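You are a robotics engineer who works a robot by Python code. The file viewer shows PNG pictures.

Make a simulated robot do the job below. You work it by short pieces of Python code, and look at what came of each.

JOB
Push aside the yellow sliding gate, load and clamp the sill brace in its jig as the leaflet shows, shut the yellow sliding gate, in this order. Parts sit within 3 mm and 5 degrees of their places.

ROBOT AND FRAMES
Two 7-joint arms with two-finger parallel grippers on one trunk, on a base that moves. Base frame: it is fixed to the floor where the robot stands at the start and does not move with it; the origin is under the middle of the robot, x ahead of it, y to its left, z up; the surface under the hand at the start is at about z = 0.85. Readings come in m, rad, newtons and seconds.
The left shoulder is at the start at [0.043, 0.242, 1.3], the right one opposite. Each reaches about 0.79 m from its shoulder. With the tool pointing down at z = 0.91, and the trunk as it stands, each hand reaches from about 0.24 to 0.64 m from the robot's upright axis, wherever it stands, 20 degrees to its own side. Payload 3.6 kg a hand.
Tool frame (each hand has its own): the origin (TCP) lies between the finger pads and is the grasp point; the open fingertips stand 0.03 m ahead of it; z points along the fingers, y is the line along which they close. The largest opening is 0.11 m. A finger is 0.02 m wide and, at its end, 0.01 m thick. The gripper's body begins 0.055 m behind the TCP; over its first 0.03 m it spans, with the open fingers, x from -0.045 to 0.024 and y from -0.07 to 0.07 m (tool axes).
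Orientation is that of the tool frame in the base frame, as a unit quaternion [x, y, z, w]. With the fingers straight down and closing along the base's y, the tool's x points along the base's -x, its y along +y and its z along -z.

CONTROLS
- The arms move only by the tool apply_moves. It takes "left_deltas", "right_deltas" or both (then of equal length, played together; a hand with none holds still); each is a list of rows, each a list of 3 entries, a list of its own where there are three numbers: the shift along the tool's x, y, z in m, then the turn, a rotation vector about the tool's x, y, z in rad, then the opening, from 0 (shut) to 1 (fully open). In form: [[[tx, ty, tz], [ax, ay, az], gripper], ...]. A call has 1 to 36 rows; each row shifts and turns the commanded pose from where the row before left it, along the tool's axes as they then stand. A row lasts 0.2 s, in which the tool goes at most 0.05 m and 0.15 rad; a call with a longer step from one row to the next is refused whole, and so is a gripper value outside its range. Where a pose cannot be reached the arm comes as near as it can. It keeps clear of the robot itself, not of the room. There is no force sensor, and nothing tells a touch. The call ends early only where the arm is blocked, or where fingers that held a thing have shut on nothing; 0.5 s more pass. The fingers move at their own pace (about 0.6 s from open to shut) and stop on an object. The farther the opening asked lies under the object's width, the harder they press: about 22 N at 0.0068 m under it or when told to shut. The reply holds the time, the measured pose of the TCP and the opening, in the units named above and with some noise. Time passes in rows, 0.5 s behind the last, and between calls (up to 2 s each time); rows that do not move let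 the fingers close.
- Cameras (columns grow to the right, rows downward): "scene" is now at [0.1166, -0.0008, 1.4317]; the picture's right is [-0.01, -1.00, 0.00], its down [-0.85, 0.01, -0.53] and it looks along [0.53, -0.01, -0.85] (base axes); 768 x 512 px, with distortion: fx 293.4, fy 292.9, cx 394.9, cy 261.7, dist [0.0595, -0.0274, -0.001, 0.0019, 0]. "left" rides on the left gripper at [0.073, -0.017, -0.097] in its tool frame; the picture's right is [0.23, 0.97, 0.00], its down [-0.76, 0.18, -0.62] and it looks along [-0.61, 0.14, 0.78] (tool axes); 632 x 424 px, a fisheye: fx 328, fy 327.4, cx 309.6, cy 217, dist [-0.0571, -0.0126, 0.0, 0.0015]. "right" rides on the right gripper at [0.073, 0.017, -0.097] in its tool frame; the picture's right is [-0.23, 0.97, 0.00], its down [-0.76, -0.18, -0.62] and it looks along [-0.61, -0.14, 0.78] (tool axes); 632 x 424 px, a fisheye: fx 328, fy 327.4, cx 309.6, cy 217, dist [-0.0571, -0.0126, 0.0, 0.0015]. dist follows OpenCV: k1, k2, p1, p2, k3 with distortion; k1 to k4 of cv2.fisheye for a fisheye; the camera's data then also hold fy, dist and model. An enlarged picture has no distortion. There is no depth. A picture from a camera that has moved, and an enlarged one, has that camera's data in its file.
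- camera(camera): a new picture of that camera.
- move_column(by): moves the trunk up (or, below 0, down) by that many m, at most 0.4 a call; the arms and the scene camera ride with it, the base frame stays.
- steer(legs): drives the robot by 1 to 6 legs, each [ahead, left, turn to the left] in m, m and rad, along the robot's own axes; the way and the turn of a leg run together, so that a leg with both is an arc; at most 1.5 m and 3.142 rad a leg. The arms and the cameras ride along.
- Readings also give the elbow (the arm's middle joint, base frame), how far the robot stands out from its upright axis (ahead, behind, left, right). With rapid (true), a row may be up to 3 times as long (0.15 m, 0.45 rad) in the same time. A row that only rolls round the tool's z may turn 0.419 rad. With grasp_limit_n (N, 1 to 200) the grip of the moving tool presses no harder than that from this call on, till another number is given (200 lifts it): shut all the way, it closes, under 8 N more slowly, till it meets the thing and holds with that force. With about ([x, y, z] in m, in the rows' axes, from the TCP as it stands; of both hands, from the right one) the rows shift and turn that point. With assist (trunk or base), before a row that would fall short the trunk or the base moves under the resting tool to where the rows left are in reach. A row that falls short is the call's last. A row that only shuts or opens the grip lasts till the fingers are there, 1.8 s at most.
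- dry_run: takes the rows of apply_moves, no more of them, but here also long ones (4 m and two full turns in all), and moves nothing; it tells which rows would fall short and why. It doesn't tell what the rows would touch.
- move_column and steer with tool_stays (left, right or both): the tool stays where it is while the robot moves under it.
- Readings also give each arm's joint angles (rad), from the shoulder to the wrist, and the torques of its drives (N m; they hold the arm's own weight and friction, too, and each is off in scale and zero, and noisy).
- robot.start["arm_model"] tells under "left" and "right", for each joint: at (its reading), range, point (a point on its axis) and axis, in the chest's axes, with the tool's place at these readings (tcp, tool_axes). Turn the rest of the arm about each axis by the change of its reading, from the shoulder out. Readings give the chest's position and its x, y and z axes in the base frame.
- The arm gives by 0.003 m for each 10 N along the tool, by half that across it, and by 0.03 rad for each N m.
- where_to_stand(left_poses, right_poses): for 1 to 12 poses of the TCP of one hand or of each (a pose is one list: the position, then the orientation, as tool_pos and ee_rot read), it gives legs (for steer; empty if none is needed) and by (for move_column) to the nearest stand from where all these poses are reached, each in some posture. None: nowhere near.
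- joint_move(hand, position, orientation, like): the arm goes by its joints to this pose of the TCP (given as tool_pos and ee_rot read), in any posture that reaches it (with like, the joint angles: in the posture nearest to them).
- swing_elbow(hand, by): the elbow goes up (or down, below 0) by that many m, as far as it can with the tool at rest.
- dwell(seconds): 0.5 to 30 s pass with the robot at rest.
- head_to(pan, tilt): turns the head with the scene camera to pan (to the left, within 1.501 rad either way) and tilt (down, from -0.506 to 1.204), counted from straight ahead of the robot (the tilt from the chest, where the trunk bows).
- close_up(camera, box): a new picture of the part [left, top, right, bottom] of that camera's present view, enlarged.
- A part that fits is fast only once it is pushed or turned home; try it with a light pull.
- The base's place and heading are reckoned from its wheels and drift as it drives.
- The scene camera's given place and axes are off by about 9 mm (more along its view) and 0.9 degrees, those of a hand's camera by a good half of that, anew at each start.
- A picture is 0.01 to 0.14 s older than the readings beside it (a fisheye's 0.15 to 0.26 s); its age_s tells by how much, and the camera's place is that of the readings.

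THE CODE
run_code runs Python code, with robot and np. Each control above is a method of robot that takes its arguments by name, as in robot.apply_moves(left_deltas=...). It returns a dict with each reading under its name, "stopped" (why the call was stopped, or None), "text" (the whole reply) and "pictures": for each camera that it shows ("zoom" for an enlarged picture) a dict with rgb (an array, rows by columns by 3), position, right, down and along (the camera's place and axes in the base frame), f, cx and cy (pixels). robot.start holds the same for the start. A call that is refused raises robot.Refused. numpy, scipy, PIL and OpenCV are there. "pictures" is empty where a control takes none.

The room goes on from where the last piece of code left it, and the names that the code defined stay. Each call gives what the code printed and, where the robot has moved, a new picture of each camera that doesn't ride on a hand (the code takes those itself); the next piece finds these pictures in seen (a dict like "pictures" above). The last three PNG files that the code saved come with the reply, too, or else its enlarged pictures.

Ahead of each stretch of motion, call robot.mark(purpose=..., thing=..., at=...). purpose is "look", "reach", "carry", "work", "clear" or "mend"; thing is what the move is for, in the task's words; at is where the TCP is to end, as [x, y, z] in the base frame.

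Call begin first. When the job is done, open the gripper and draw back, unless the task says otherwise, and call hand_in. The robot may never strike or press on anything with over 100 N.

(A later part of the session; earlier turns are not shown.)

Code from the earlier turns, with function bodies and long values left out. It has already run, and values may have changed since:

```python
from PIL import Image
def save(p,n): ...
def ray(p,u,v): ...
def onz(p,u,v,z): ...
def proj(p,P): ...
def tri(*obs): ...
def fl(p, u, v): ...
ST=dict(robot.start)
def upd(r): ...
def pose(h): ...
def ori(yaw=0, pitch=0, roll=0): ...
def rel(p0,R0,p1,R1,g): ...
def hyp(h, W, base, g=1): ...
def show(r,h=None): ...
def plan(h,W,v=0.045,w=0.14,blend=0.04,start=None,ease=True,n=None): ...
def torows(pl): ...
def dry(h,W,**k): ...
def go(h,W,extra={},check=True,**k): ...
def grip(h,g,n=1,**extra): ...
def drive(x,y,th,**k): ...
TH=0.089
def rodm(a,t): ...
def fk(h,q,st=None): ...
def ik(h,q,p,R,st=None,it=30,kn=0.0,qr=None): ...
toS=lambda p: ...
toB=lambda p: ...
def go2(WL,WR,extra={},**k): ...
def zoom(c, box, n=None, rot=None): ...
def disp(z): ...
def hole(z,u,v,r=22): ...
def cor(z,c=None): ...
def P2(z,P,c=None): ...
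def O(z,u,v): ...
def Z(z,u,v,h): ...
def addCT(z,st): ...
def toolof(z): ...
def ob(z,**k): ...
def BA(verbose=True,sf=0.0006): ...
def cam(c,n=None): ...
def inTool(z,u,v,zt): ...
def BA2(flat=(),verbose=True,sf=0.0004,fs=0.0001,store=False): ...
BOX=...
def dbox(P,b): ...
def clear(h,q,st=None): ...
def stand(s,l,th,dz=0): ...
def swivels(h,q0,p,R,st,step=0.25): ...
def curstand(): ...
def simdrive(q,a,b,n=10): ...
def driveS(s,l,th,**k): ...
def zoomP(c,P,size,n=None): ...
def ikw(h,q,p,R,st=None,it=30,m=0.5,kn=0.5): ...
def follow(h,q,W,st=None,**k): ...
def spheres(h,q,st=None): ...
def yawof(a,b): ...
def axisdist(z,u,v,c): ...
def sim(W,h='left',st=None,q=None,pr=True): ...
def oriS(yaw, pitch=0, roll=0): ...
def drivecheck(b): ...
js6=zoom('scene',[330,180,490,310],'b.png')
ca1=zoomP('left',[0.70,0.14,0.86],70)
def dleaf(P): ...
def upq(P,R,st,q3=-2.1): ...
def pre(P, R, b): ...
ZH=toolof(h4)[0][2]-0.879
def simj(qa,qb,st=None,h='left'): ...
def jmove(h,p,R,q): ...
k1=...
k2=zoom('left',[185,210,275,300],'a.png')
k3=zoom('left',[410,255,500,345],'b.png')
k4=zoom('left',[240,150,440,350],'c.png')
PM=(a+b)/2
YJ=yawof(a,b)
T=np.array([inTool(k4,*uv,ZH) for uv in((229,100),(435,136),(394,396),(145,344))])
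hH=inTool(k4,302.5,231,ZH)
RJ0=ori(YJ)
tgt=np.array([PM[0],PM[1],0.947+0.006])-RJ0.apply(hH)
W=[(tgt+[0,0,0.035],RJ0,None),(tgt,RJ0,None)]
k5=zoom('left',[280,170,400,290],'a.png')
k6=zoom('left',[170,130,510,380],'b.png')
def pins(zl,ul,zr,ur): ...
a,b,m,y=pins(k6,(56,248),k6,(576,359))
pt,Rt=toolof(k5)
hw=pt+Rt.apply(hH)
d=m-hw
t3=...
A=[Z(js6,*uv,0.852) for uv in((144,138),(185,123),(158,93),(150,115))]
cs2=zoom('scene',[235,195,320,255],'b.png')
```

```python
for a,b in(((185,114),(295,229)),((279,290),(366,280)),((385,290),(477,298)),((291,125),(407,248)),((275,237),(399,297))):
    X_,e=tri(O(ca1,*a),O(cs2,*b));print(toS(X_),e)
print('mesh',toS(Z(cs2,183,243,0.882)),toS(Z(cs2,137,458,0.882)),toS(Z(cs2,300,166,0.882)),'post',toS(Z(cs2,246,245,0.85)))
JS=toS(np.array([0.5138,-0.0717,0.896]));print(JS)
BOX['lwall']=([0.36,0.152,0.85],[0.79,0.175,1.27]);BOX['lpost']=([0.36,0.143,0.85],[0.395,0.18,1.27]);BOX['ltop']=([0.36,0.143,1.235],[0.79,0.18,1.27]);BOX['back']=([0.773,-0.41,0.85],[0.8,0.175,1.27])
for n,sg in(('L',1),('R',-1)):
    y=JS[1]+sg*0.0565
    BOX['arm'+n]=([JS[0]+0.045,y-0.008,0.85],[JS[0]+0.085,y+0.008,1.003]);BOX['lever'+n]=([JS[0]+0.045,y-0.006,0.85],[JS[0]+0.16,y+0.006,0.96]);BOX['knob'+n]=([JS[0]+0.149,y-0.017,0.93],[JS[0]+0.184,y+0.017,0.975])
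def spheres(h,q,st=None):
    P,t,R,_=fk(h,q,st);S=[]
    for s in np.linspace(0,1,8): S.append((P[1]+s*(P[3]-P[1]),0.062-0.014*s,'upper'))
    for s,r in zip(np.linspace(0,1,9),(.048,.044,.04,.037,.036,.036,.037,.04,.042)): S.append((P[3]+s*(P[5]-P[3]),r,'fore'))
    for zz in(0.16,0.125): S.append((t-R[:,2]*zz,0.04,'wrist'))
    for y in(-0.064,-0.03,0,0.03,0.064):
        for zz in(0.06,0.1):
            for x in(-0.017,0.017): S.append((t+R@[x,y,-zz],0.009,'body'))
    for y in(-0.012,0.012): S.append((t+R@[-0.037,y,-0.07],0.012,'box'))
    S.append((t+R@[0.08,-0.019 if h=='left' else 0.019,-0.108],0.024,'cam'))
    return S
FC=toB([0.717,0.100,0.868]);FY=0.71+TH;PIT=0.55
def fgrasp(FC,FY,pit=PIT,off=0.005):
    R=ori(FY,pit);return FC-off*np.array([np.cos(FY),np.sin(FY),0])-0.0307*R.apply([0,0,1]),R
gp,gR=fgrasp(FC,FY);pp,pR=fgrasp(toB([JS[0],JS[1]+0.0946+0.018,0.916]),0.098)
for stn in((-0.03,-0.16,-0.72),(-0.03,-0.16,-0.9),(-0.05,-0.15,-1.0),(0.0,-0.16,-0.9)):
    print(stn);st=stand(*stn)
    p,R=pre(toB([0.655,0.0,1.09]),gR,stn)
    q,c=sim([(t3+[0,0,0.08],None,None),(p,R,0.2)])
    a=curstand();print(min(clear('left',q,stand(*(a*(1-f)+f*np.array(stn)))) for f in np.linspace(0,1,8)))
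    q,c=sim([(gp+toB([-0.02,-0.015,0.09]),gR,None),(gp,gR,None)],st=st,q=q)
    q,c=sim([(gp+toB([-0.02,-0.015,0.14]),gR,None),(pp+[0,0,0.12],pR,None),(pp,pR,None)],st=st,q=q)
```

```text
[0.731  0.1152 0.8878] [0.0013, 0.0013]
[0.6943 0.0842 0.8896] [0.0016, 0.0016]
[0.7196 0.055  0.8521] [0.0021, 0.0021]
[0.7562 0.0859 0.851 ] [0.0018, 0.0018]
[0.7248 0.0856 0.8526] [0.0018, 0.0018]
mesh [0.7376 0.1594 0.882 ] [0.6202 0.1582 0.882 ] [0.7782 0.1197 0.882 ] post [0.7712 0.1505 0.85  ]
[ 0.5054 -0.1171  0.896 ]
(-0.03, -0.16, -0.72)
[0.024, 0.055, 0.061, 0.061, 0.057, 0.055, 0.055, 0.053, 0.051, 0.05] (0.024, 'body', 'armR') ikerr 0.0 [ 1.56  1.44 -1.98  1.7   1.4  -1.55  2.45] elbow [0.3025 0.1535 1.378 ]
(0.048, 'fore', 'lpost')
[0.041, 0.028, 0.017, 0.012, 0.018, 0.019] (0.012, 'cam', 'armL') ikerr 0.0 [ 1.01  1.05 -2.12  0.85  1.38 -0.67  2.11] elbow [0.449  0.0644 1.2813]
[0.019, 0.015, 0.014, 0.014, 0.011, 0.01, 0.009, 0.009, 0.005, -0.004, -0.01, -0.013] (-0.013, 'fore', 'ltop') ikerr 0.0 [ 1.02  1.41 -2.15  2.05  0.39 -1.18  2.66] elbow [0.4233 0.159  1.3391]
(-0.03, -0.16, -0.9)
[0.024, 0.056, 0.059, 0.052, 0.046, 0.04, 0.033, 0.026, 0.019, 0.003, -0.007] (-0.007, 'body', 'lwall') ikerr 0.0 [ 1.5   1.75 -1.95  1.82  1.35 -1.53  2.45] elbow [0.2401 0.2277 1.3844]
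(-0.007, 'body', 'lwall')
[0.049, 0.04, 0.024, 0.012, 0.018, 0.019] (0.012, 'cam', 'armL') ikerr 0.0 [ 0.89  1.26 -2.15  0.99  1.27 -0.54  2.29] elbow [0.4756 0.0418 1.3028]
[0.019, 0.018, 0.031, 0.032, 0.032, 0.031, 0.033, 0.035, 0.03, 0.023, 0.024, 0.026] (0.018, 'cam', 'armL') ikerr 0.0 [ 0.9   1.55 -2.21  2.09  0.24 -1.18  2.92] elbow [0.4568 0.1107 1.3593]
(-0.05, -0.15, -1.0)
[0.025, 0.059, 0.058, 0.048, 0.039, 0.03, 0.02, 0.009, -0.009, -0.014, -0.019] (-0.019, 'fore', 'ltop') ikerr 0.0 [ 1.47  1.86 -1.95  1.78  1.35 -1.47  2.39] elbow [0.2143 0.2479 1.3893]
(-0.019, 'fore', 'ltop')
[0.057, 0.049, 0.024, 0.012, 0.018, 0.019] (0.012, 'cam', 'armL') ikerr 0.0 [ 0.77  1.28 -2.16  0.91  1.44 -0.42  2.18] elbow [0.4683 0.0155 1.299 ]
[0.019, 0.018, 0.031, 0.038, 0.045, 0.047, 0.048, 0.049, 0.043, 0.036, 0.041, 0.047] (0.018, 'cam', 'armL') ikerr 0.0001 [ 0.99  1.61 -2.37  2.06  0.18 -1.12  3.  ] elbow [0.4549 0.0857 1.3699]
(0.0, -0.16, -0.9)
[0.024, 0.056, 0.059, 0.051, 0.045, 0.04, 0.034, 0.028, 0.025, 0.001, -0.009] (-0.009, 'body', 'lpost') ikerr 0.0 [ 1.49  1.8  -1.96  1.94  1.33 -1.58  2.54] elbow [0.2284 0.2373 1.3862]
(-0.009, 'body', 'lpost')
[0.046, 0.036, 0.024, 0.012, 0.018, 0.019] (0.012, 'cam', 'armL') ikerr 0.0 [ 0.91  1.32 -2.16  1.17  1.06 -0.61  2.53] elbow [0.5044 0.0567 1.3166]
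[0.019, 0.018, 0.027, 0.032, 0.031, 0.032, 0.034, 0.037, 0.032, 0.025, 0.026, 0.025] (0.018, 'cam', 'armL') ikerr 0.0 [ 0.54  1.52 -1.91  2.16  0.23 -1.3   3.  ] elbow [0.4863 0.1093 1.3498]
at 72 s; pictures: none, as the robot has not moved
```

```python
FC=toB([0.714,0.100,0.869]);gp,gR=fgrasp(FC,FY)
pu=toB([0.53,-0.15,1.05])
q1,c=sim([(t3+[0,0,0.09],None,None),(pu,None,0.2)])
sw=swivels('left',q1,pu,RJ0,None,0.35)
for q in sw: print(np.round(q,2),toS(fk('left',q)[0][3]),clear('left',q))
qd=min([q for q in sw if q[2]<0.1],key=lambda q:fk('left',q)[0][3][2])
for stn in((-0.03,-0.16,-0.72),(-0.05,-0.16,-0.72)):
    print(stn);st=stand(*stn)
    p,R=pre(toB([0.66,0.02,1.08]),gR,stn)
    q,c=sim([(p,R,0.2)],q=qd)
    a=curstand();print(min(clear('left',q,stand(*(a*(1-f)+f*np.array(stn)))) for f in np.linspace(0,1,8)))
    q,c=sim([(gp+toB([-0.005,-0.005,0.12]),gR,None),(gp,gR,None)],st=st,q=q)
    q,c=sim([(gp+toB([-0.01,-0.005,0.12]),gR,None),(pp+[0,0,0.11],pR,None),(pp,pR,None)],st=st,q=q)
```

```text
[0.026, 0.063, 0.076, 0.088] (0.026, 'body', 'armR') ikerr 0.0 [ 1.43  1.05 -1.86  1.14  2.06 -1.36  1.29] elbow [0.3425 0.0382 1.3548]
[ 1.71  0.95 -2.38  1.14  2.3  -1.13  1.16] [0.3475 0.0139 1.3937] (0.098, 'body', 'armR')
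[ 1.58  1.01 -2.12  1.14  2.17 -1.25  1.23] [0.3456 0.0282 1.3744] (0.098, 'body', 'armR')
[ 1.43  1.05 -1.86  1.14  2.06 -1.36  1.29] [0.3425 0.0382 1.3548] (0.088, 'upper', 'ltop')
[ 1.27  1.06 -1.58  1.14  1.97 -1.47  1.33] [0.3383 0.045  1.3351] (0.072, 'upper', 'ltop')
[ 1.11  1.05 -1.31  1.14  1.89 -1.58  1.37] [0.3331 0.0486 1.3148] (0.06, 'upper', 'ltop')
[ 0.96  1.01 -1.04  1.14  1.8  -1.7   1.4 ] [0.3266 0.049  1.2931] (0.054, 'upper', 'lpost')
[ 0.82  0.95 -0.76  1.14  1.71 -1.83  1.42] [0.3182 0.0451 1.2696] (0.058, 'upper', 'lpost')
[ 0.71  0.87 -0.5   1.14  1.61 -1.97  1.43] [0.3077 0.0353 1.2444] (0.072, 'upper', 'ltop')
[ 0.65  0.75 -0.25  1.14  1.49 -2.12  1.43] [0.2952 0.018  1.2196] (0.093, 'upper', 'lpost')
[ 0.63  0.62 -0.01  1.14  1.34 -2.26  1.4 ] [ 0.2815 -0.0075  1.1987] (0.098, 'body', 'armR')
[ 0.64  0.48  0.21  1.14  1.15 -2.36  1.32] [ 0.2687 -0.0383  1.1854] (0.098, 'body', 'armR')
[ 0.68  0.36  0.4   1.14  0.93 -2.4   1.21] [ 0.2583 -0.0697  1.1809] (0.098, 'body', 'armR')
[ 0.74  0.26  0.57  1.14  0.69 -2.38  1.06] [ 0.2508 -0.0989  1.1834] (0.098, 'body', 'armR')
[ 0.8   0.17  0.73  1.14  0.45 -2.32  0.91] [ 0.2458 -0.1249  1.1913] (0.098, 'body', 'armR')
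[ 0.88  0.11  0.88  1.14  0.21 -2.23  0.76] [ 0.2429 -0.1481  1.2034] (0.098, 'body', 'armR')
[ 0.96  0.05  1.04  1.14 -0.02 -2.13  0.61] [ 0.2419 -0.1686  1.2191] (0.098, 'body', 'armR')
[ 1.05  0.01  1.2   1.14 -0.25 -2.01  0.47] [ 0.2429 -0.1861  1.2383] (0.098, 'body', 'armR')
[ 1.14 -0.02  1.36  1.14 -0.48 -1.88  0.35] [ 0.2457 -0.2001  1.2605] (0.098, 'body', 'armR')
[ 1.24 -0.03  1.54  1.14 -0.71 -1.74  0.24] [ 0.2505 -0.2099  1.2852] (0.098, 'body', 'armR')
[ 1.35 -0.03  1.71  1.14 -0.93 -1.59  0.15] [ 0.2572 -0.2149  1.3117] (0.098, 'body', 'armR')
[ 1.45 -0.    1.89  1.14 -1.16 -1.45  0.08] [ 0.2657 -0.2144  1.3388] (0.098, 'body', 'armR')
[ 1.56  0.04  2.07  1.14 -1.39 -1.3   0.04] [ 0.2756 -0.2081  1.3653] (0.098, 'body', 'armR')
[ 1.65  0.1   2.25  1.14 -1.63 -1.16  0.03] [ 0.2864 -0.1961  1.3895] (0.098, 'body', 'armR')
[ 1.73  0.18  2.41  1.14 -1.88 -1.03  0.06] [ 0.2975 -0.1794  1.41  ] (0.098, 'body', 'armR')
(-0.03, -0.16, -0.72)
[0.101, 0.098, 0.088, 0.078, 0.072, 0.066, 0.062, 0.061] (0.061, 'fore', 'lpost') ikerr 0.0 [ 0.06  0.78  0.28  1.67  0.97 -2.15  2.02] elbow [0.223  0.1203 1.1775]
(-0.022, 'upper', 'lpost')
[-0.03, -0.038, -0.038, -0.026, -0.006, 0.006] (-0.038, 'upper', 'lpost') ikerr 0.0 [ 0.18  0.76 -0.01  0.88  0.57 -1.18  1.62] elbow [0.3662 0.0888 1.1731]
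[-0.009, -0.029, -0.038, -0.044, -0.037, -0.022, -0.012, 0.006, 0.021, 0.03, 0.034, 0.036] (-0.044, 'fore', 'lpost') ikerr 0.0 [-0.65  0.64  0.17  2.05  0.47 -1.31  1.51] elbow [0.2137 0.2147 1.1809]
(-0.05, -0.16, -0.72)
[0.101, 0.098, 0.088, 0.078, 0.07, 0.064, 0.057, 0.055] (0.055, 'fore', 'lpost') ikerr 0.0 [ 0.13  0.8   0.24  1.58  0.94 -2.09  1.96] elbow [0.2358 0.1121 1.1843]
(-0.012, 'upper', 'lpost')
[-0.019, -0.026, -0.024, -0.01, 0.013, 0.019] (-0.026, 'upper', 'lpost') ikerr 0.0 [ 0.32  0.76 -0.07  0.7   0.55 -1.09  1.54] elbow [0.3657 0.0658 1.1827]
[0.01, -0.013, -0.026, -0.035, -0.032, -0.018, -0.008, 0.009, 0.024, 0.032, 0.036, 0.038] (-0.035, 'fore', 'lpost') ikerr 0.0 [-0.61  0.68  0.17  2.    0.52 -1.29  1.5 ] elbow [0.2109 0.2119 1.1825]
at 72 s; pictures: none, as the robot has not moved
```

```python
SA=(-0.045,-0.155,-0.97);SB=(-0.19,-0.15,-0.97)
W=[(t3+[-0.003,0,0.1],None,None),(toB([0.51,-0.06,1.11]),ori(FY,PIT),0.2)]
q,c1=sim(W)
def simdr(q,a,b): 
    c=min(clear('left',q,stand(*(np.array(a)*(1-f)+f*np.array(b)))) for f in np.linspace(0,1,10));print('drive',c);return c[0]
c2=simdr(q,curstand(),SA);st=stand(*SA)
q,c=sim([(gp+toB([-0.015,-0.015,0.17]),gR,None),(gp,gR,None)],st=st,q=q)
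q,c=sim([(gp+toB([-0.005,-0.005,0.1]),gR,None),(toB([0.635,0.0,1.08]),pR,None)],st=st,q=q)
simdr(q,SA,SB)
q,c=sim([(pp,pR,None)],st=stand(*SB),q=q)
if min(c1,c2)>0.02:
    robot.mark(purpose='reach',thing='angle bracket in the cage',at=list(gp))
    go('left',W)
    c=drivecheck(SA);print(c)
    if c[0]>0.03: driveS(*SA)
    L10=cam('left','a.png')
```

```text
[0.025, 0.061, 0.064, 0.066, 0.067, 0.068, 0.069, 0.07, 0.072, 0.073] (0.025, 'body', 'armR') ikerr 0.0 [ 1.63  1.31 -2.    1.73  1.52 -1.71  2.62] elbow [0.3217 0.1172 1.3837]
drive (0.047, 'cam', 'rwall')
[0.068, 0.102, 0.083, 0.07, 0.061, 0.052, 0.04, 0.031, 0.028, 0.019, 0.02, 0.019] (0.019, 'body', 'lwall') ikerr 0.0 [ 0.82  1.29 -2.16  0.95  1.35 -0.46  2.25] elbow [0.4701 0.0239 1.3031]
[0.02, 0.022, 0.027, 0.033, 0.042, 0.044, 0.047, 0.053, 0.056] (0.02, 'body', 'lwall') ikerr 0.0 [ 1.09  1.99 -1.81  1.93  0.95 -0.8   1.8 ] elbow [0.3965 0.1641 1.4348]
drive (0.053, 'fore', 'lpost')
[0.051, 0.044, 0.042, 0.046, 0.048] (0.042, 'fore', 'ltop') ikerr 0.0 [ 1.06  1.58 -2.18  1.63  0.39 -0.62  2.46] elbow [0.3135 0.0898 1.3679]
t 74.2 stopped None base [-0.1463, -0.171, -0.72] chest [-0.139, -0.1737, 1.3924]
  left [0.5135, -0.0145, 1.1095] yaw,pitch,roll [ 0.7926  0.5476 -0.0031] gap 0.0233 elbow [0.3099, 0.1461, 1.3864] 
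    q [1.663, 1.312, -2.04, 1.738, 1.518, -1.695, 2.611] tq [10.75, -1.3, 5.93, -1.04, -0.4, -0.44, 0.05]
  err [ 0.0002 -0.0001 -0.0005] [-0.0039 -0.0005 -0.0064]
(0.048, 'body', 'rwall')
t 76.1 stopped None base [-0.0317, -0.1571, -0.979] chest [-0.027, -0.1644, 1.3925]
  left [0.6442, -0.1713, 1.1095] yaw,pitch,roll [ 0.54    0.5501 -0.003 ] gap 0.0233 elbow [0.4873, 0.0325, 1.3849] 
    q [1.663, 1.312, -2.039, 1.737, 1.52, -1.695, 2.609] tq [11.34, -0.65, 5.97, -0.59, -0.52, -0.45, 0.14]
  right [-0.2081, -0.6616, 1.2196] yaw,pitch,roll [-0.9664  0.3046 -0.0012] gap 0.0541 elbow [-0.4699, -0.4668, 1.4832] 
    q [0.499, 1.92, -0.635, 2.295, -1.918, 1.182, -2.887] tq [4.38, 14.29, 7.16, -3.53, -0.3, -0.48, 0.14]
at 76 s; pictures: scene, a.png
```

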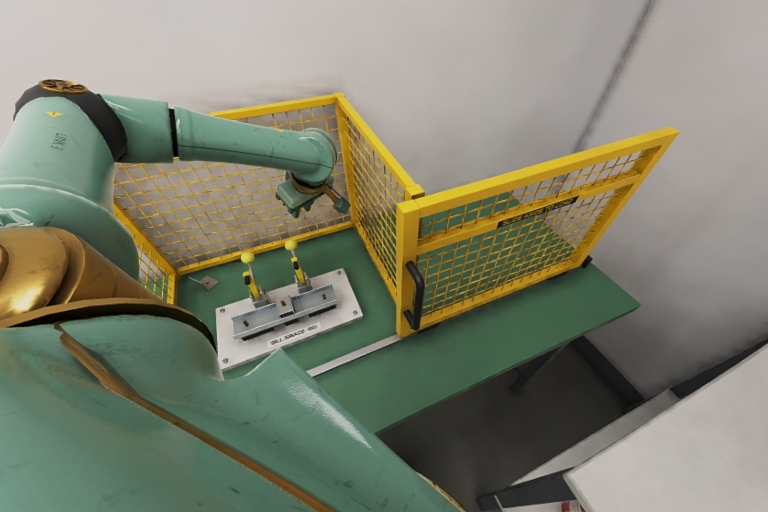

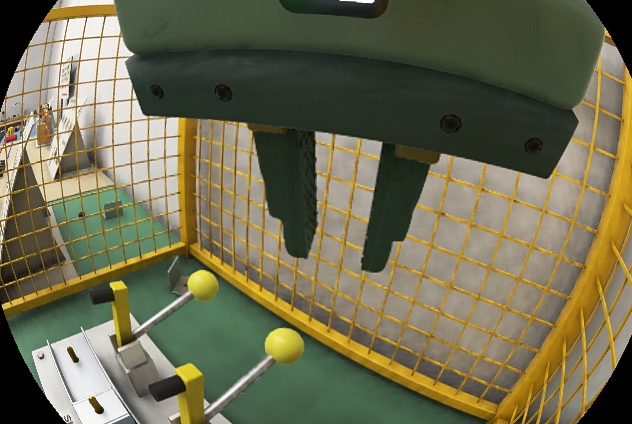

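```python
cl1=zoom('left',[80,255,320,424],'a.png')
S6=seen['scene'];cs3=zoom('scene',[165,230,285,310],'b.png')
print('pinL',toS(Z(L10,70,349,0.918)),'knobs',toS(Z(L10,203,285,0.953)),toS(Z(L10,284,346,0.953)),'angle hole',toS(Z(S6,208,283,0.852)))
if np.linalg.norm(toS(Z(S6,208,283,0.852))[:2]-[0.725,0.085])<0.015:
    W=[(toB([0.67,0.0,1.07]),gR,None),(gp+toB([-0.015,-0.015,0.1]),gR,None)];q,c=sim(W)
    if c>0.02: go('left',W)
    a1=zoomP('left',FC,150,'c.png');addCT(a1,ST)
```

```text
pinL [ 0.5029 -0.0256  0.918 ] knobs [ 0.6708 -0.0536  0.953 ] [ 0.6713 -0.1685  0.953 ] angle hole [0.7248 0.0818 0.852 ]
[0.065, 0.102, 0.087, 0.074, 0.065, 0.056, 0.048, 0.035, 0.028] (0.028, 'cam', 'armL') ikerr 0.0 [ 1.32  1.67 -2.22  1.42  1.2  -0.89  2.28] elbow [0.4465 0.1015 1.378 ]
t 79.0 stopped None base [-0.0318, -0.1571, -0.979] chest [-0.0252, -0.1633, 1.3917]
  left [0.6748, 0.1305, 0.9944] yaw,pitch,roll [0.7991 0.5504 0.0008] gap 0.0233 elbow [0.4408, 0.1404, 1.3752] 
    q [1.302, 1.667, -2.197, 1.417, 1.206, -0.894, 2.285] tq [3.08, 4.35, 3.81, -2.58, -0.35, -0.37, 0.08]
  err [ 0.0008 -0.0012 -0.0008] [0.0009 0.0003 0.0001]
at 79 s; pictures: scene, a.png, b.png, c.png
```

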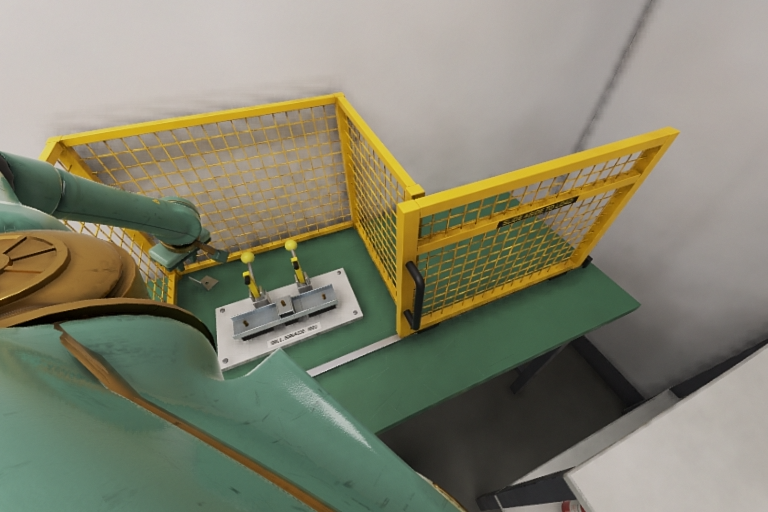

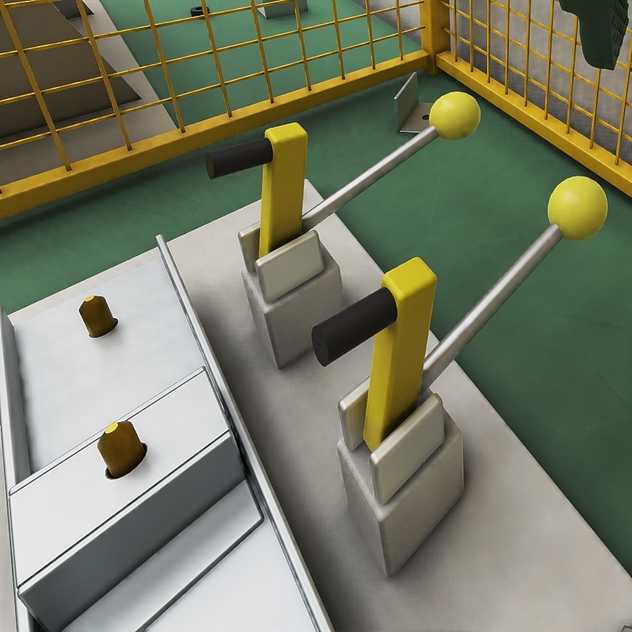

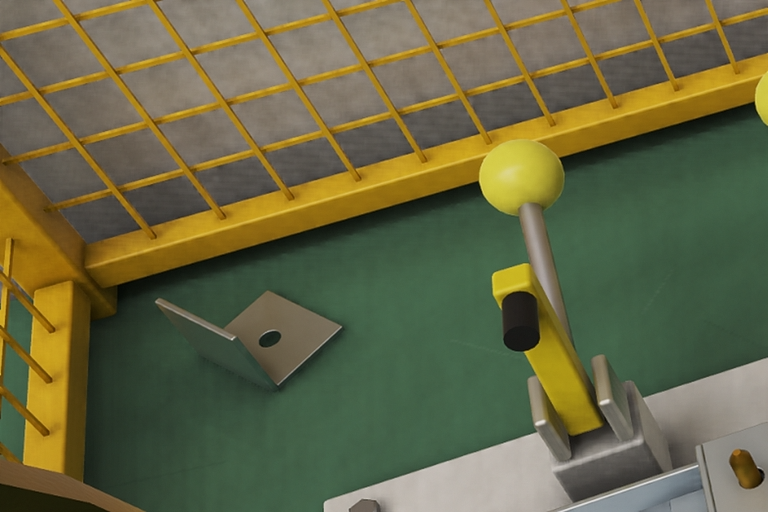

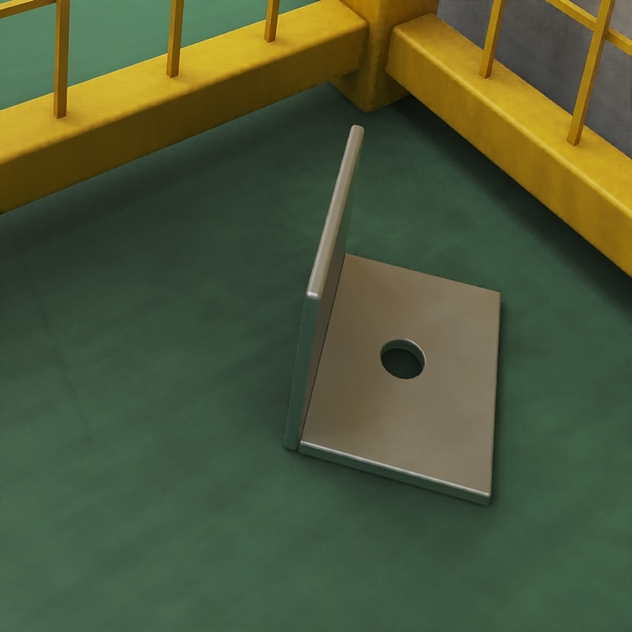

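```python
for zz in(0.851,0.8525):
    A=np.array([Z(a1,*uv,zz) for uv in((300,442),(345,253),(502,292),(491,495),(403.5,359))]);print(toS(A),np.linalg.norm(A[2]-A[3]),np.linalg.norm(A[0]-A[3]))
d=(A[1]-A[0])+(A[2]-A[3]);FY=np.arctan2(d[1],d[0]);n=np.array([-np.sin(FY),np.cos(FY),0]);print(FY, (A[0]-A[4])@n,(A[1]-A[4])@n)
for zz in(0.882,0.885,0.888): 
    f0,f1=Z(a1,313,294,zz),Z(a1,358,126,zz);print(toS(f0),toS(f1),np.linalg.norm(f0-f1),((f0+f1)/2-A[4])@n,((f0+f1)/2-A[4])@d/np.linalg.norm(d))
print('mesh',toS(Z(a1,60,115,0.882)),toS(Z(a1,271,40,0.882)),toS(Z(a1,486,76,0.882)),'post',toS(Z(a1,365,112,0.85)))
print('thick',np.linalg.norm(Z(a1,306,292,0.885)-Z(a1,321,295,0.885)))
```

```text
[[0.6969 0.0809 0.851 ]
 [0.7329 0.112  0.851 ]
 [0.757  0.0841 0.851 ]
 [0.7209 0.0532 0.851 ]
 [0.726  0.0835 0.851 ]] 0.04753824880420745 0.036655330231455056
[[0.6962 0.0801 0.8525]
 [0.7319 0.111  0.8525]
 [0.7558 0.0833 0.8525]
 [0.72   0.0526 0.8525]
 [0.725  0.0827 0.8525]] 0.04715738161022692 0.036361654862234326
0.7992273655845524 0.016855557298311494 0.016971892893768898
[0.7    0.0863 0.882 ] [0.7368 0.1179 0.882 ] 0.04856189994368102 0.01903187438705039 0.007683218364259244
[0.6981 0.0843 0.885 ] [0.7342 0.1153 0.885 ] 0.04762935462316642 0.018763224671346758 0.004488965844174293
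[0.6962 0.0823 0.888 ] [0.7316 0.1128 0.888 ] 0.04669680930265177 0.01849457495564317 0.001294713324089385
mesh [0.6805 0.1547 0.882 ] [0.7379 0.1547 0.882 ] [0.7774 0.1159 0.882 ] post [0.7701 0.1491 0.85  ]
thick 0.0027881224177459755
at 79 s; pictures: none, as the robot has not moved
```

```python
AH=Z(a1,403.5,359,0.8525);FC=AH+0.0183*n;FC[2]=0.8725
gp,gR=fgrasp(FC,FY,off=0.002)
W=[(gp+toB([-0.003,-0.003,0.035]),gR,None),(gp,gR,None)];q,c=sim(W)
if c>0.012:
    go('left',W,v=0.028)
    a2=zoom('left',[250,170,450,370],'a.png');addCT(a2,ST)
    print(toolof(a2)[0]-gp)
    grip('left',0,grasp_limit_n=200)
    a3=zoom('left',[250,170,450,370],'b.png');print(toolof(a3)[0]-gp)
```

```text
[0.018, 0.018, 0.019, 0.02] (0.018, 'cam', 'armL') ikerr 0.0 [ 0.82  1.3  -2.14  0.96  1.35 -0.47  2.24] elbow [0.4698 0.0255 1.3055]
t 80.5 stopped None base [-0.0319, -0.1571, -0.979] chest [-0.0253, -0.1633, 1.3915]
  left [0.6912, 0.1451, 0.8978] yaw,pitch,roll [0.7991 0.5504 0.0008] gap 0.0233 elbow [0.4652, 0.062, 1.3021] 
    q [0.826, 1.292, -2.152, 0.946, 1.379, -0.475, 2.215] tq [5.18, 10.99, 0.89, -4.45, -0.35, -0.23, 0.15]
  err [ 0.0021 -0.0015 -0.0009] [ 0.0009  0.0003 -0.0001]
[ 0.0019 -0.002   0.0008]
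t 81.6 stopped None base [-0.0318, -0.1571, -0.979] chest [-0.0253, -0.1634, 1.3915]
  left [0.6913, 0.1454, 0.8991] yaw,pitch,roll [0.8012 0.5527 0.0014] gap 0.002 elbow [0.4664, 0.0625, 1.3039] 
    q [0.824, 1.295, -2.15, 0.949, 1.372, -0.469, 2.218] tq [4.55, 11.41, 0.65, -4.12, -0.26, -0.37, 0.13]
[ 0.002  0.001 -0.   ]
at 82 s; pictures: scene, a.png, b.png
```

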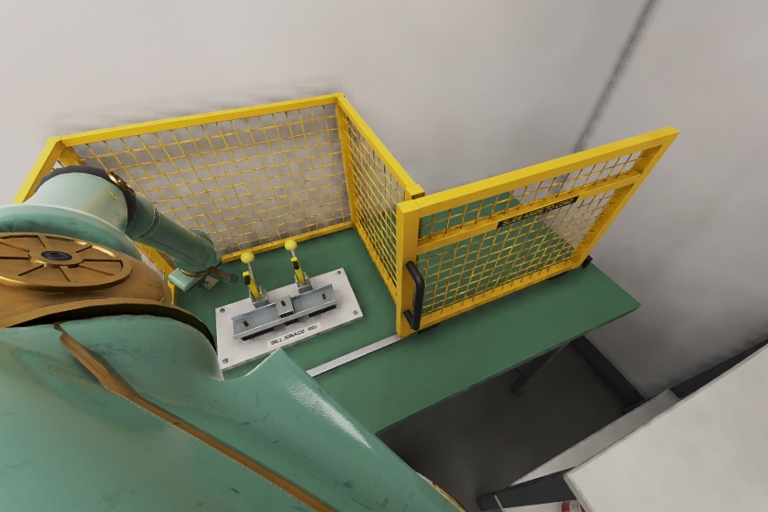

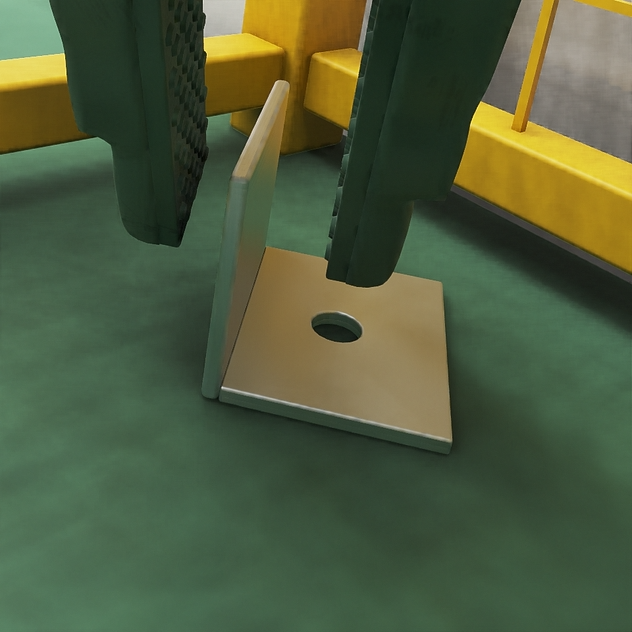

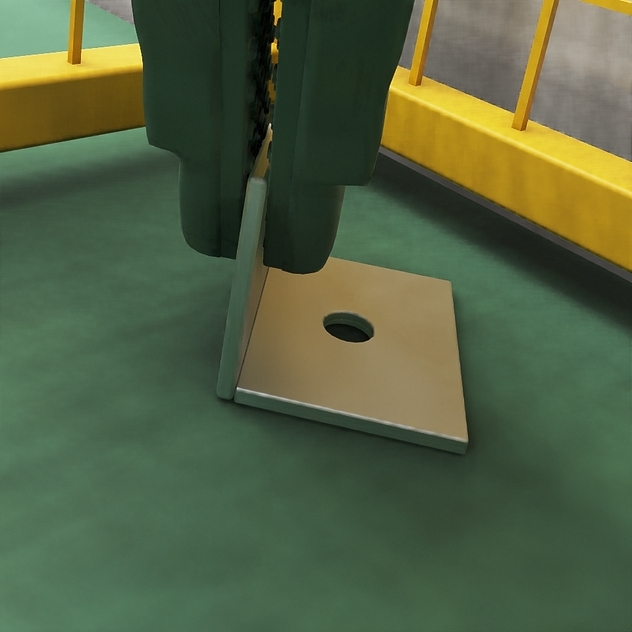

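```python
pt,Rt=toolof(a3)
A=np.array([Z(a3,*uv,0.852) for uv in((236,388),(468,442),(452,280),(349,327))])
hA=Rt.inv().apply(A[3]-pt);print(hA,Rt.inv().apply(A-A[3]),np.linalg.norm(A[0]-A[1]),np.linalg.norm(A[1]-A[2]))
pR=ori(0.098,PIT);PL=toB([JS[0]-0.001,JS[1]+0.0945,0.918])
pp=PL-pR.apply(hA)
robot.mark(purpose='carry',thing='angle bracket (left)',at=list(pp-[0,0,0.018]))
W=[(gp+toB([-0.005,-0.005,0.11]),gR,None),(toB([0.615,-0.005,1.085]),pR,None)];q,c=sim(W)
SB=(-0.19,-0.15,-0.979)
if c>0.012:
    go('left',W,v=0.04)
    c=drivecheck(SB);print(c)
    if c[0]>0.03: driveS(*SB)
    a4=zoom('left',[250,170,450,370],'a.png');L11=cam('left','b.png')
```

```text
[ 0.0094 -0.0183  0.049 ] [[ 0.02    0.0165 -0.0123]
 [ 0.0201 -0.0197 -0.0123]
 [-0.0207 -0.0194  0.0127]
 [ 0.      0.      0.    ]] 0.03620573027222848 0.04787586026813347
[0.02, 0.023, 0.028, 0.034, 0.043, 0.045, 0.049, 0.055, 0.058] (0.02, 'cam', 'leverL') ikerr 0.0 [ 1.11  2.02 -1.82  2.02  0.92 -0.86  1.85] elbow [0.3876 0.1704 1.4375]
t 83.9 stopped None base [-0.0318, -0.1571, -0.979] chest [-0.026, -0.164, 1.3915]
  left [0.6164, 0.0494, 1.0846] yaw,pitch,roll [0.1025 0.5498 0.0023] gap 0.0024 elbow [0.3704, 0.2006, 1.4393] 
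    q [1.082, 2.019, -1.798, 2.011, 0.927, -0.848, 1.857] tq [0.53, 7.12, 5.29, -0.63, -0.37, -0.21, 0.15]
  err [ 0.0034 -0.0003 -0.0004] [0.0022 0.0004 0.0045]
(0.059, 'fore', 'lpost')
t 86.2 stopped None base [-0.1766, -0.1665, -0.97] chest [-0.1681, -0.1713, 1.3914]
  left [0.4729, 0.0448, 1.0839] yaw,pitch,roll [0.0986 0.5474 0.0035] gap 0.0024 elbow [0.2273, 0.1972, 1.4405] 
    q [1.079, 2.023, -1.798, 2.011, 0.927, -0.84, 1.845] tq [0.84, 7.03, 5.28, -1.07, -0.37, -0.17, 0.07]
  right [-0.3468, -0.669, 1.2204] yaw,pitch,roll [-0.9605  0.3025  0.0014] gap 0.0541 elbow [-0.6158, -0.4746, 1.4828] 
    q [0.501, 1.922, -0.634, 2.295, -1.915, 1.183, -2.889] tq [4.03, 14.23, 7.65, -3.71, -0.42, -0.16, 0.17]
at 86 s; pictures: scene, a.png, b.png
```

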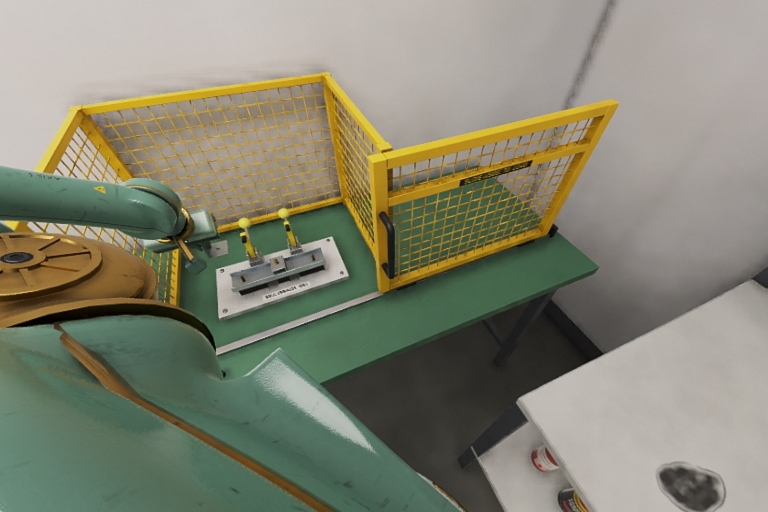

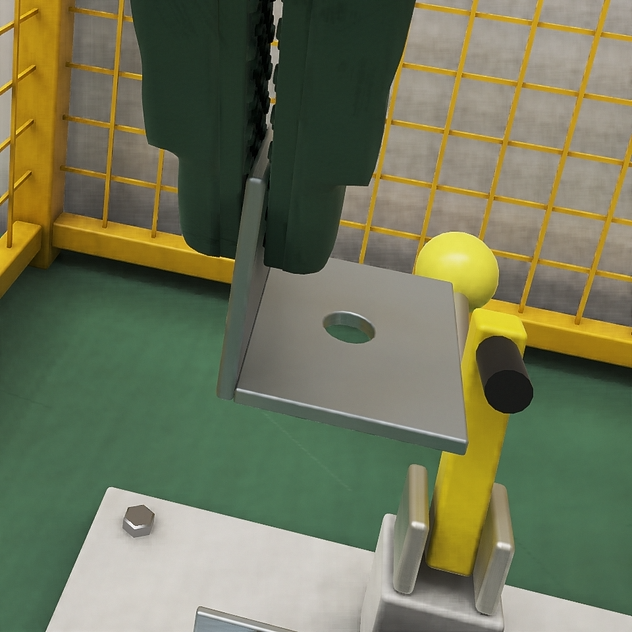

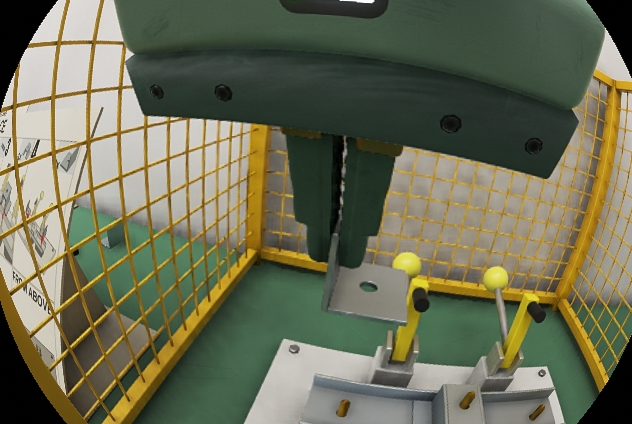

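```python
a,b,m,y=pins(L11,(346,401),L11,(544,406));print(toS(a),toS(b),y,toS(Z(L11,346,401,0.918)))
PL=Z(L11,346,401,0.918)
tgt=PL+[0,0,0.027]-pR.apply(hA)
W=[(tgt,pR,None)];q,c=sim(W+[(tgt-[0,0,0.045],pR,None)])
if c>0.02:
    go('left',W,v=0.035)
    a5=zoom('left',[270,230,470,424],'a.png');addCT(a5,ST)
    L12=cam('left','b.png')
    cs4=zoom('scene',[205,235,300,305],'c.png')
```

```text
[ 0.5069 -0.0219  0.9172] [ 0.5078 -0.2109  0.9172] 0.0938909296803411 [ 0.5063 -0.0218  0.918 ]
[0.055, 0.046, 0.042, 0.045, 0.046] (0.042, 'fore', 'lpost') ikerr 0.0 [ 1.07  1.6  -2.18  1.63  0.42 -0.62  2.42] elbow [0.3125 0.0941 1.3697]
t 87.4 stopped None base [-0.1766, -0.1665, -0.97] chest [-0.1675, -0.1707, 1.3911]
  left [0.488, 0.0412, 0.9914] yaw,pitch,roll [0.1006 0.5479 0.0029] gap 0.0024 elbow [0.2796, 0.1547, 1.3956] 
    q [1.119, 1.756, -2.07, 1.761, 0.616, -0.688, 2.149] tq [2.38, 6.5, 3.95, -0.97, -0.42, -0.38, 0.14]
  err [ 0.0011  0.0014 -0.0003] [0.0027 0.0023 0.0026]
at 87 s; pictures: scene, a.png, b.png, c.png
```

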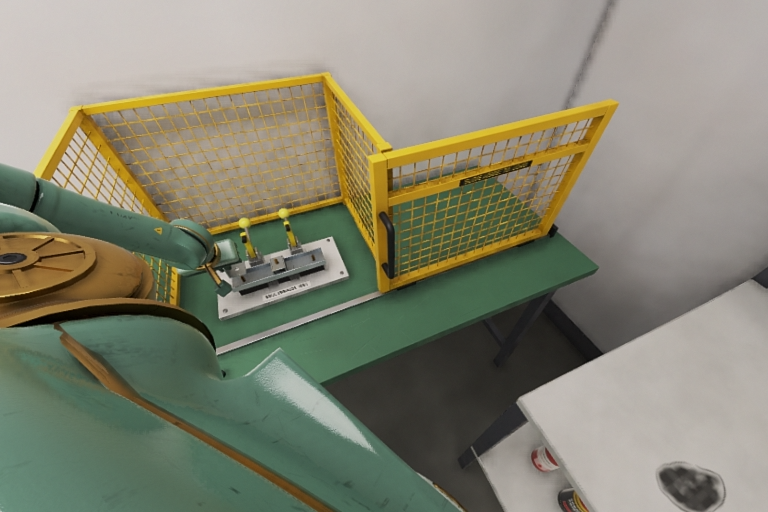

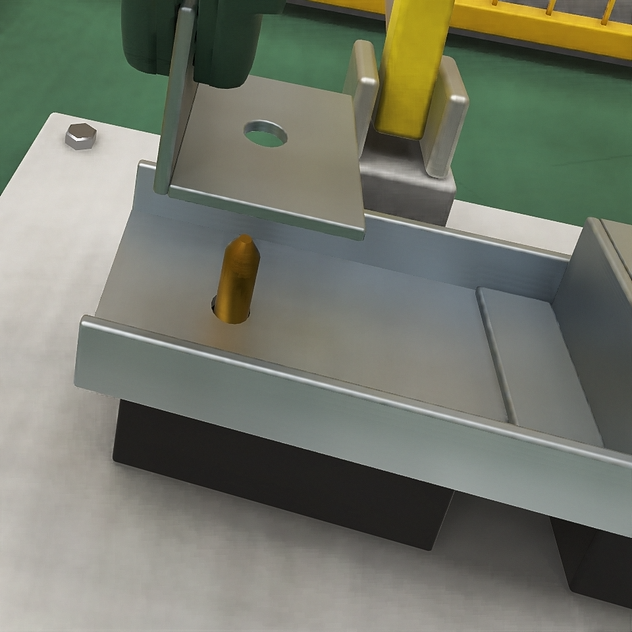

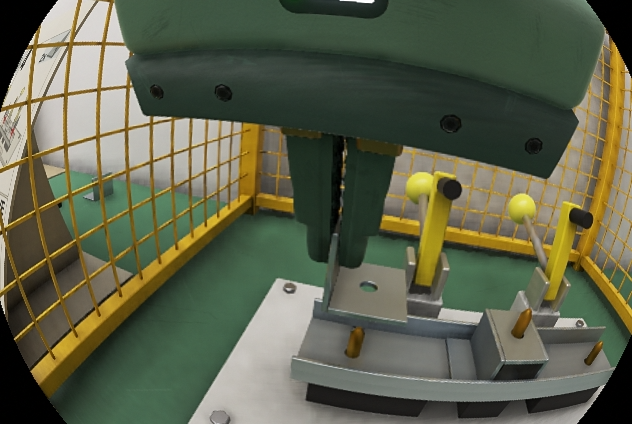

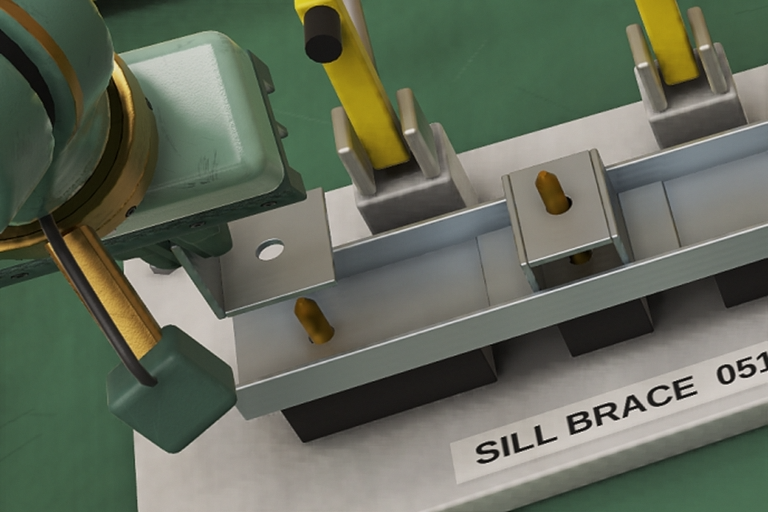

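```python
Hh,e1=tri(O(a5,265.5,133.5),O(cs4,270.5,249));Pp,e2=tri(O(a5,245,236),O(cs4,303,299));Pb,e3=tri(O(a5,231,309),O(cs4,321,333))
print(Hh,e1,Pp,e2,Pb,e3,'offset',Pp-Hh)
pt,Rt=toolof(a5);print('hole by hand',pt+Rt.apply(hA),'pin by z',Z(a5,245,236,0.9175),Z(a5,231,309,0.8975))
print(pins(a5,(245,236),L12,(601,342)))
print('yaw ch',yawof(Z(a5,81,317,0.911),Z(a5,630,454,0.911)),'yaw angle',yawof(Z(a5,171,186,0.945),Z(a5,365,230,0.945)),'scene',yawof(Z(cs4,237,388,0.911),Z(cs4,767,215,0.911)),yawof(Z(cs4,226,311,0.945),Z(cs4,337,280,0.945)))
```

```text
[0.5078 0.0255 0.9449] [0.0001, 0.0001] [0.5081 0.0255 0.916 ] [0.0003, 0.0003] [0.5051 0.0254 0.8978] [0.0005, 0.0005] offset [ 0.0003 -0.     -0.0289]
hole by hand [0.5064 0.0254 0.9457] pin by z [0.5068 0.0255 0.9175] [0.5048 0.0254 0.8975]
(array([0.5066, 0.0255, 0.9177]), array([ 0.5234, -0.1627,  0.9177]), array([ 0.515 , -0.0686,  0.9177]), np.float64(0.08883211362108563))
yaw ch 0.10925671549699098 yaw angle 0.0992448491514799 scene 0.12100791083564115 0.06783160898429164
at 87 s; pictures: none, as the robot has not moved
```

```python
t2=tgt+[-0.0003,0,-0.029]
go('left',[(t2,None,None)],v=0.012)
a6=zoom('left',[310,230,430,350],'a.png');cs5=zoom('scene',[215,250,275,300],'c.png');print(toolof(a6)[0]-t2)
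```

```text
t 88.4 stopped None base [-0.1766, -0.1665, -0.97] chest [-0.1679, -0.171, 1.3911]
  left [0.4858, 0.0395, 0.9655] yaw,pitch,roll [0.1001 0.5478 0.001 ] gap 0.0024 elbow [0.2946, 0.136, 1.38] 
    q [1.11, 1.669, -2.149, 1.691, 0.499, -0.648, 2.3] tq [3.02, 6.64, 3.48, -2.12, -0.27, -0.46, 0.05]
  err [-0.0008 -0.0003  0.0028] [0.0008 0.0022 0.0021]
[-0.0003 -0.0008  0.002 ]
at 88 s; pictures: scene, a.png, c.png
```

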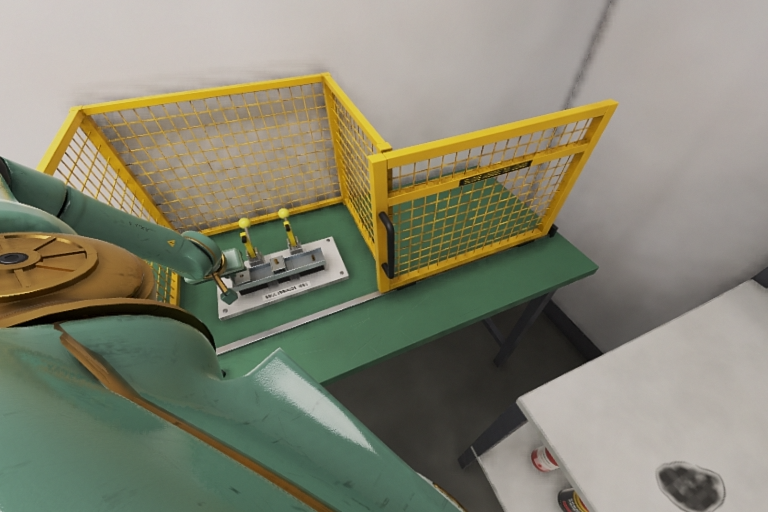

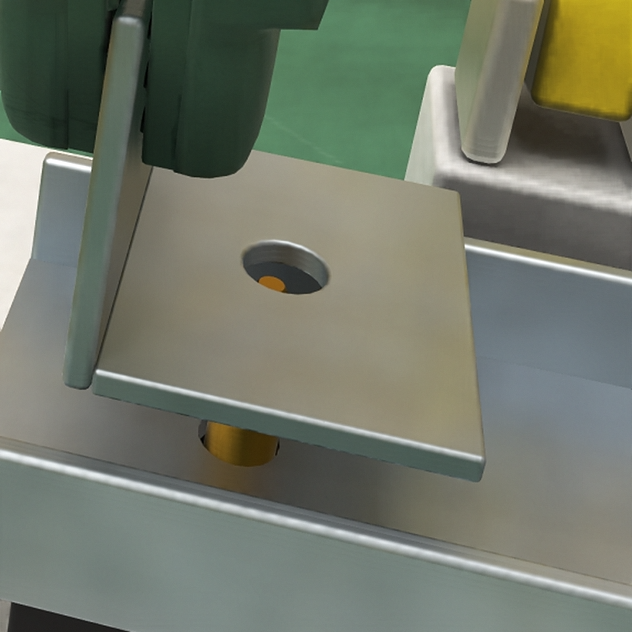

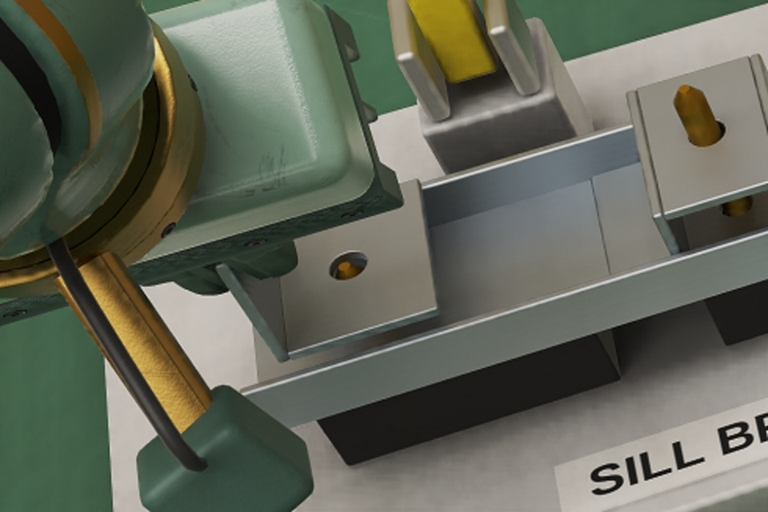

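```python
Hh,e1=tri(O(a6,286,266.5),O(cs5,349,266));Pp,e2=tri(O(a6,271.5,284),O(cs5,343,268));d=Pp-Hh;print(Hh,Pp,d,e1,e2)
if np.linalg.norm(d[:2])<0.003:
    t3=t2+[d[0]*0.7,d[1]*0.8,-0.003];t4=t3.copy();t4[2]=t2[2]+0.002+d[2]-0.0178+0.001
    go('left',[(t3,None,None),(t4,None,None)],v=0.005,blend=0)
    a7=zoom('left',[270,200,470,400],'a.png');cs6=zoom('scene',[215,250,275,300],'c.png');print(toolof(a7)[0]-t4,toolof(a7)[0]+toolof(a7)[1].apply(hA))
```

```text
[0.5023 0.0226 0.9207] [0.504  0.0244 0.9177] [ 0.0017  0.0018 -0.0029] [0.0005, 0.0005] [0.0013, 0.0013]
t 89.7 stopped None base [-0.1766, -0.1665, -0.97] chest [-0.1697, -0.1719, 1.3922]
  left [0.4864, 0.0395, 0.9488] yaw,pitch,roll [0.0981 0.5473 0.0016] gap 0.0024 elbow [0.3047, 0.1241, 1.3708] 
    q [1.087, 1.611, -2.187, 1.634, 0.426, -0.611, 2.398] tq [3.58, 6.88, 3.23, -3.25, -0.46, -0.85, 0.16]
  err [-0.0014 -0.0017  0.0039] [0.0013 0.0028 0.0001]
[-0.0012 -0.0006  0.0037] [0.5057 0.0241 0.9018]
at 90 s; pictures: scene, a.png, c.png
```

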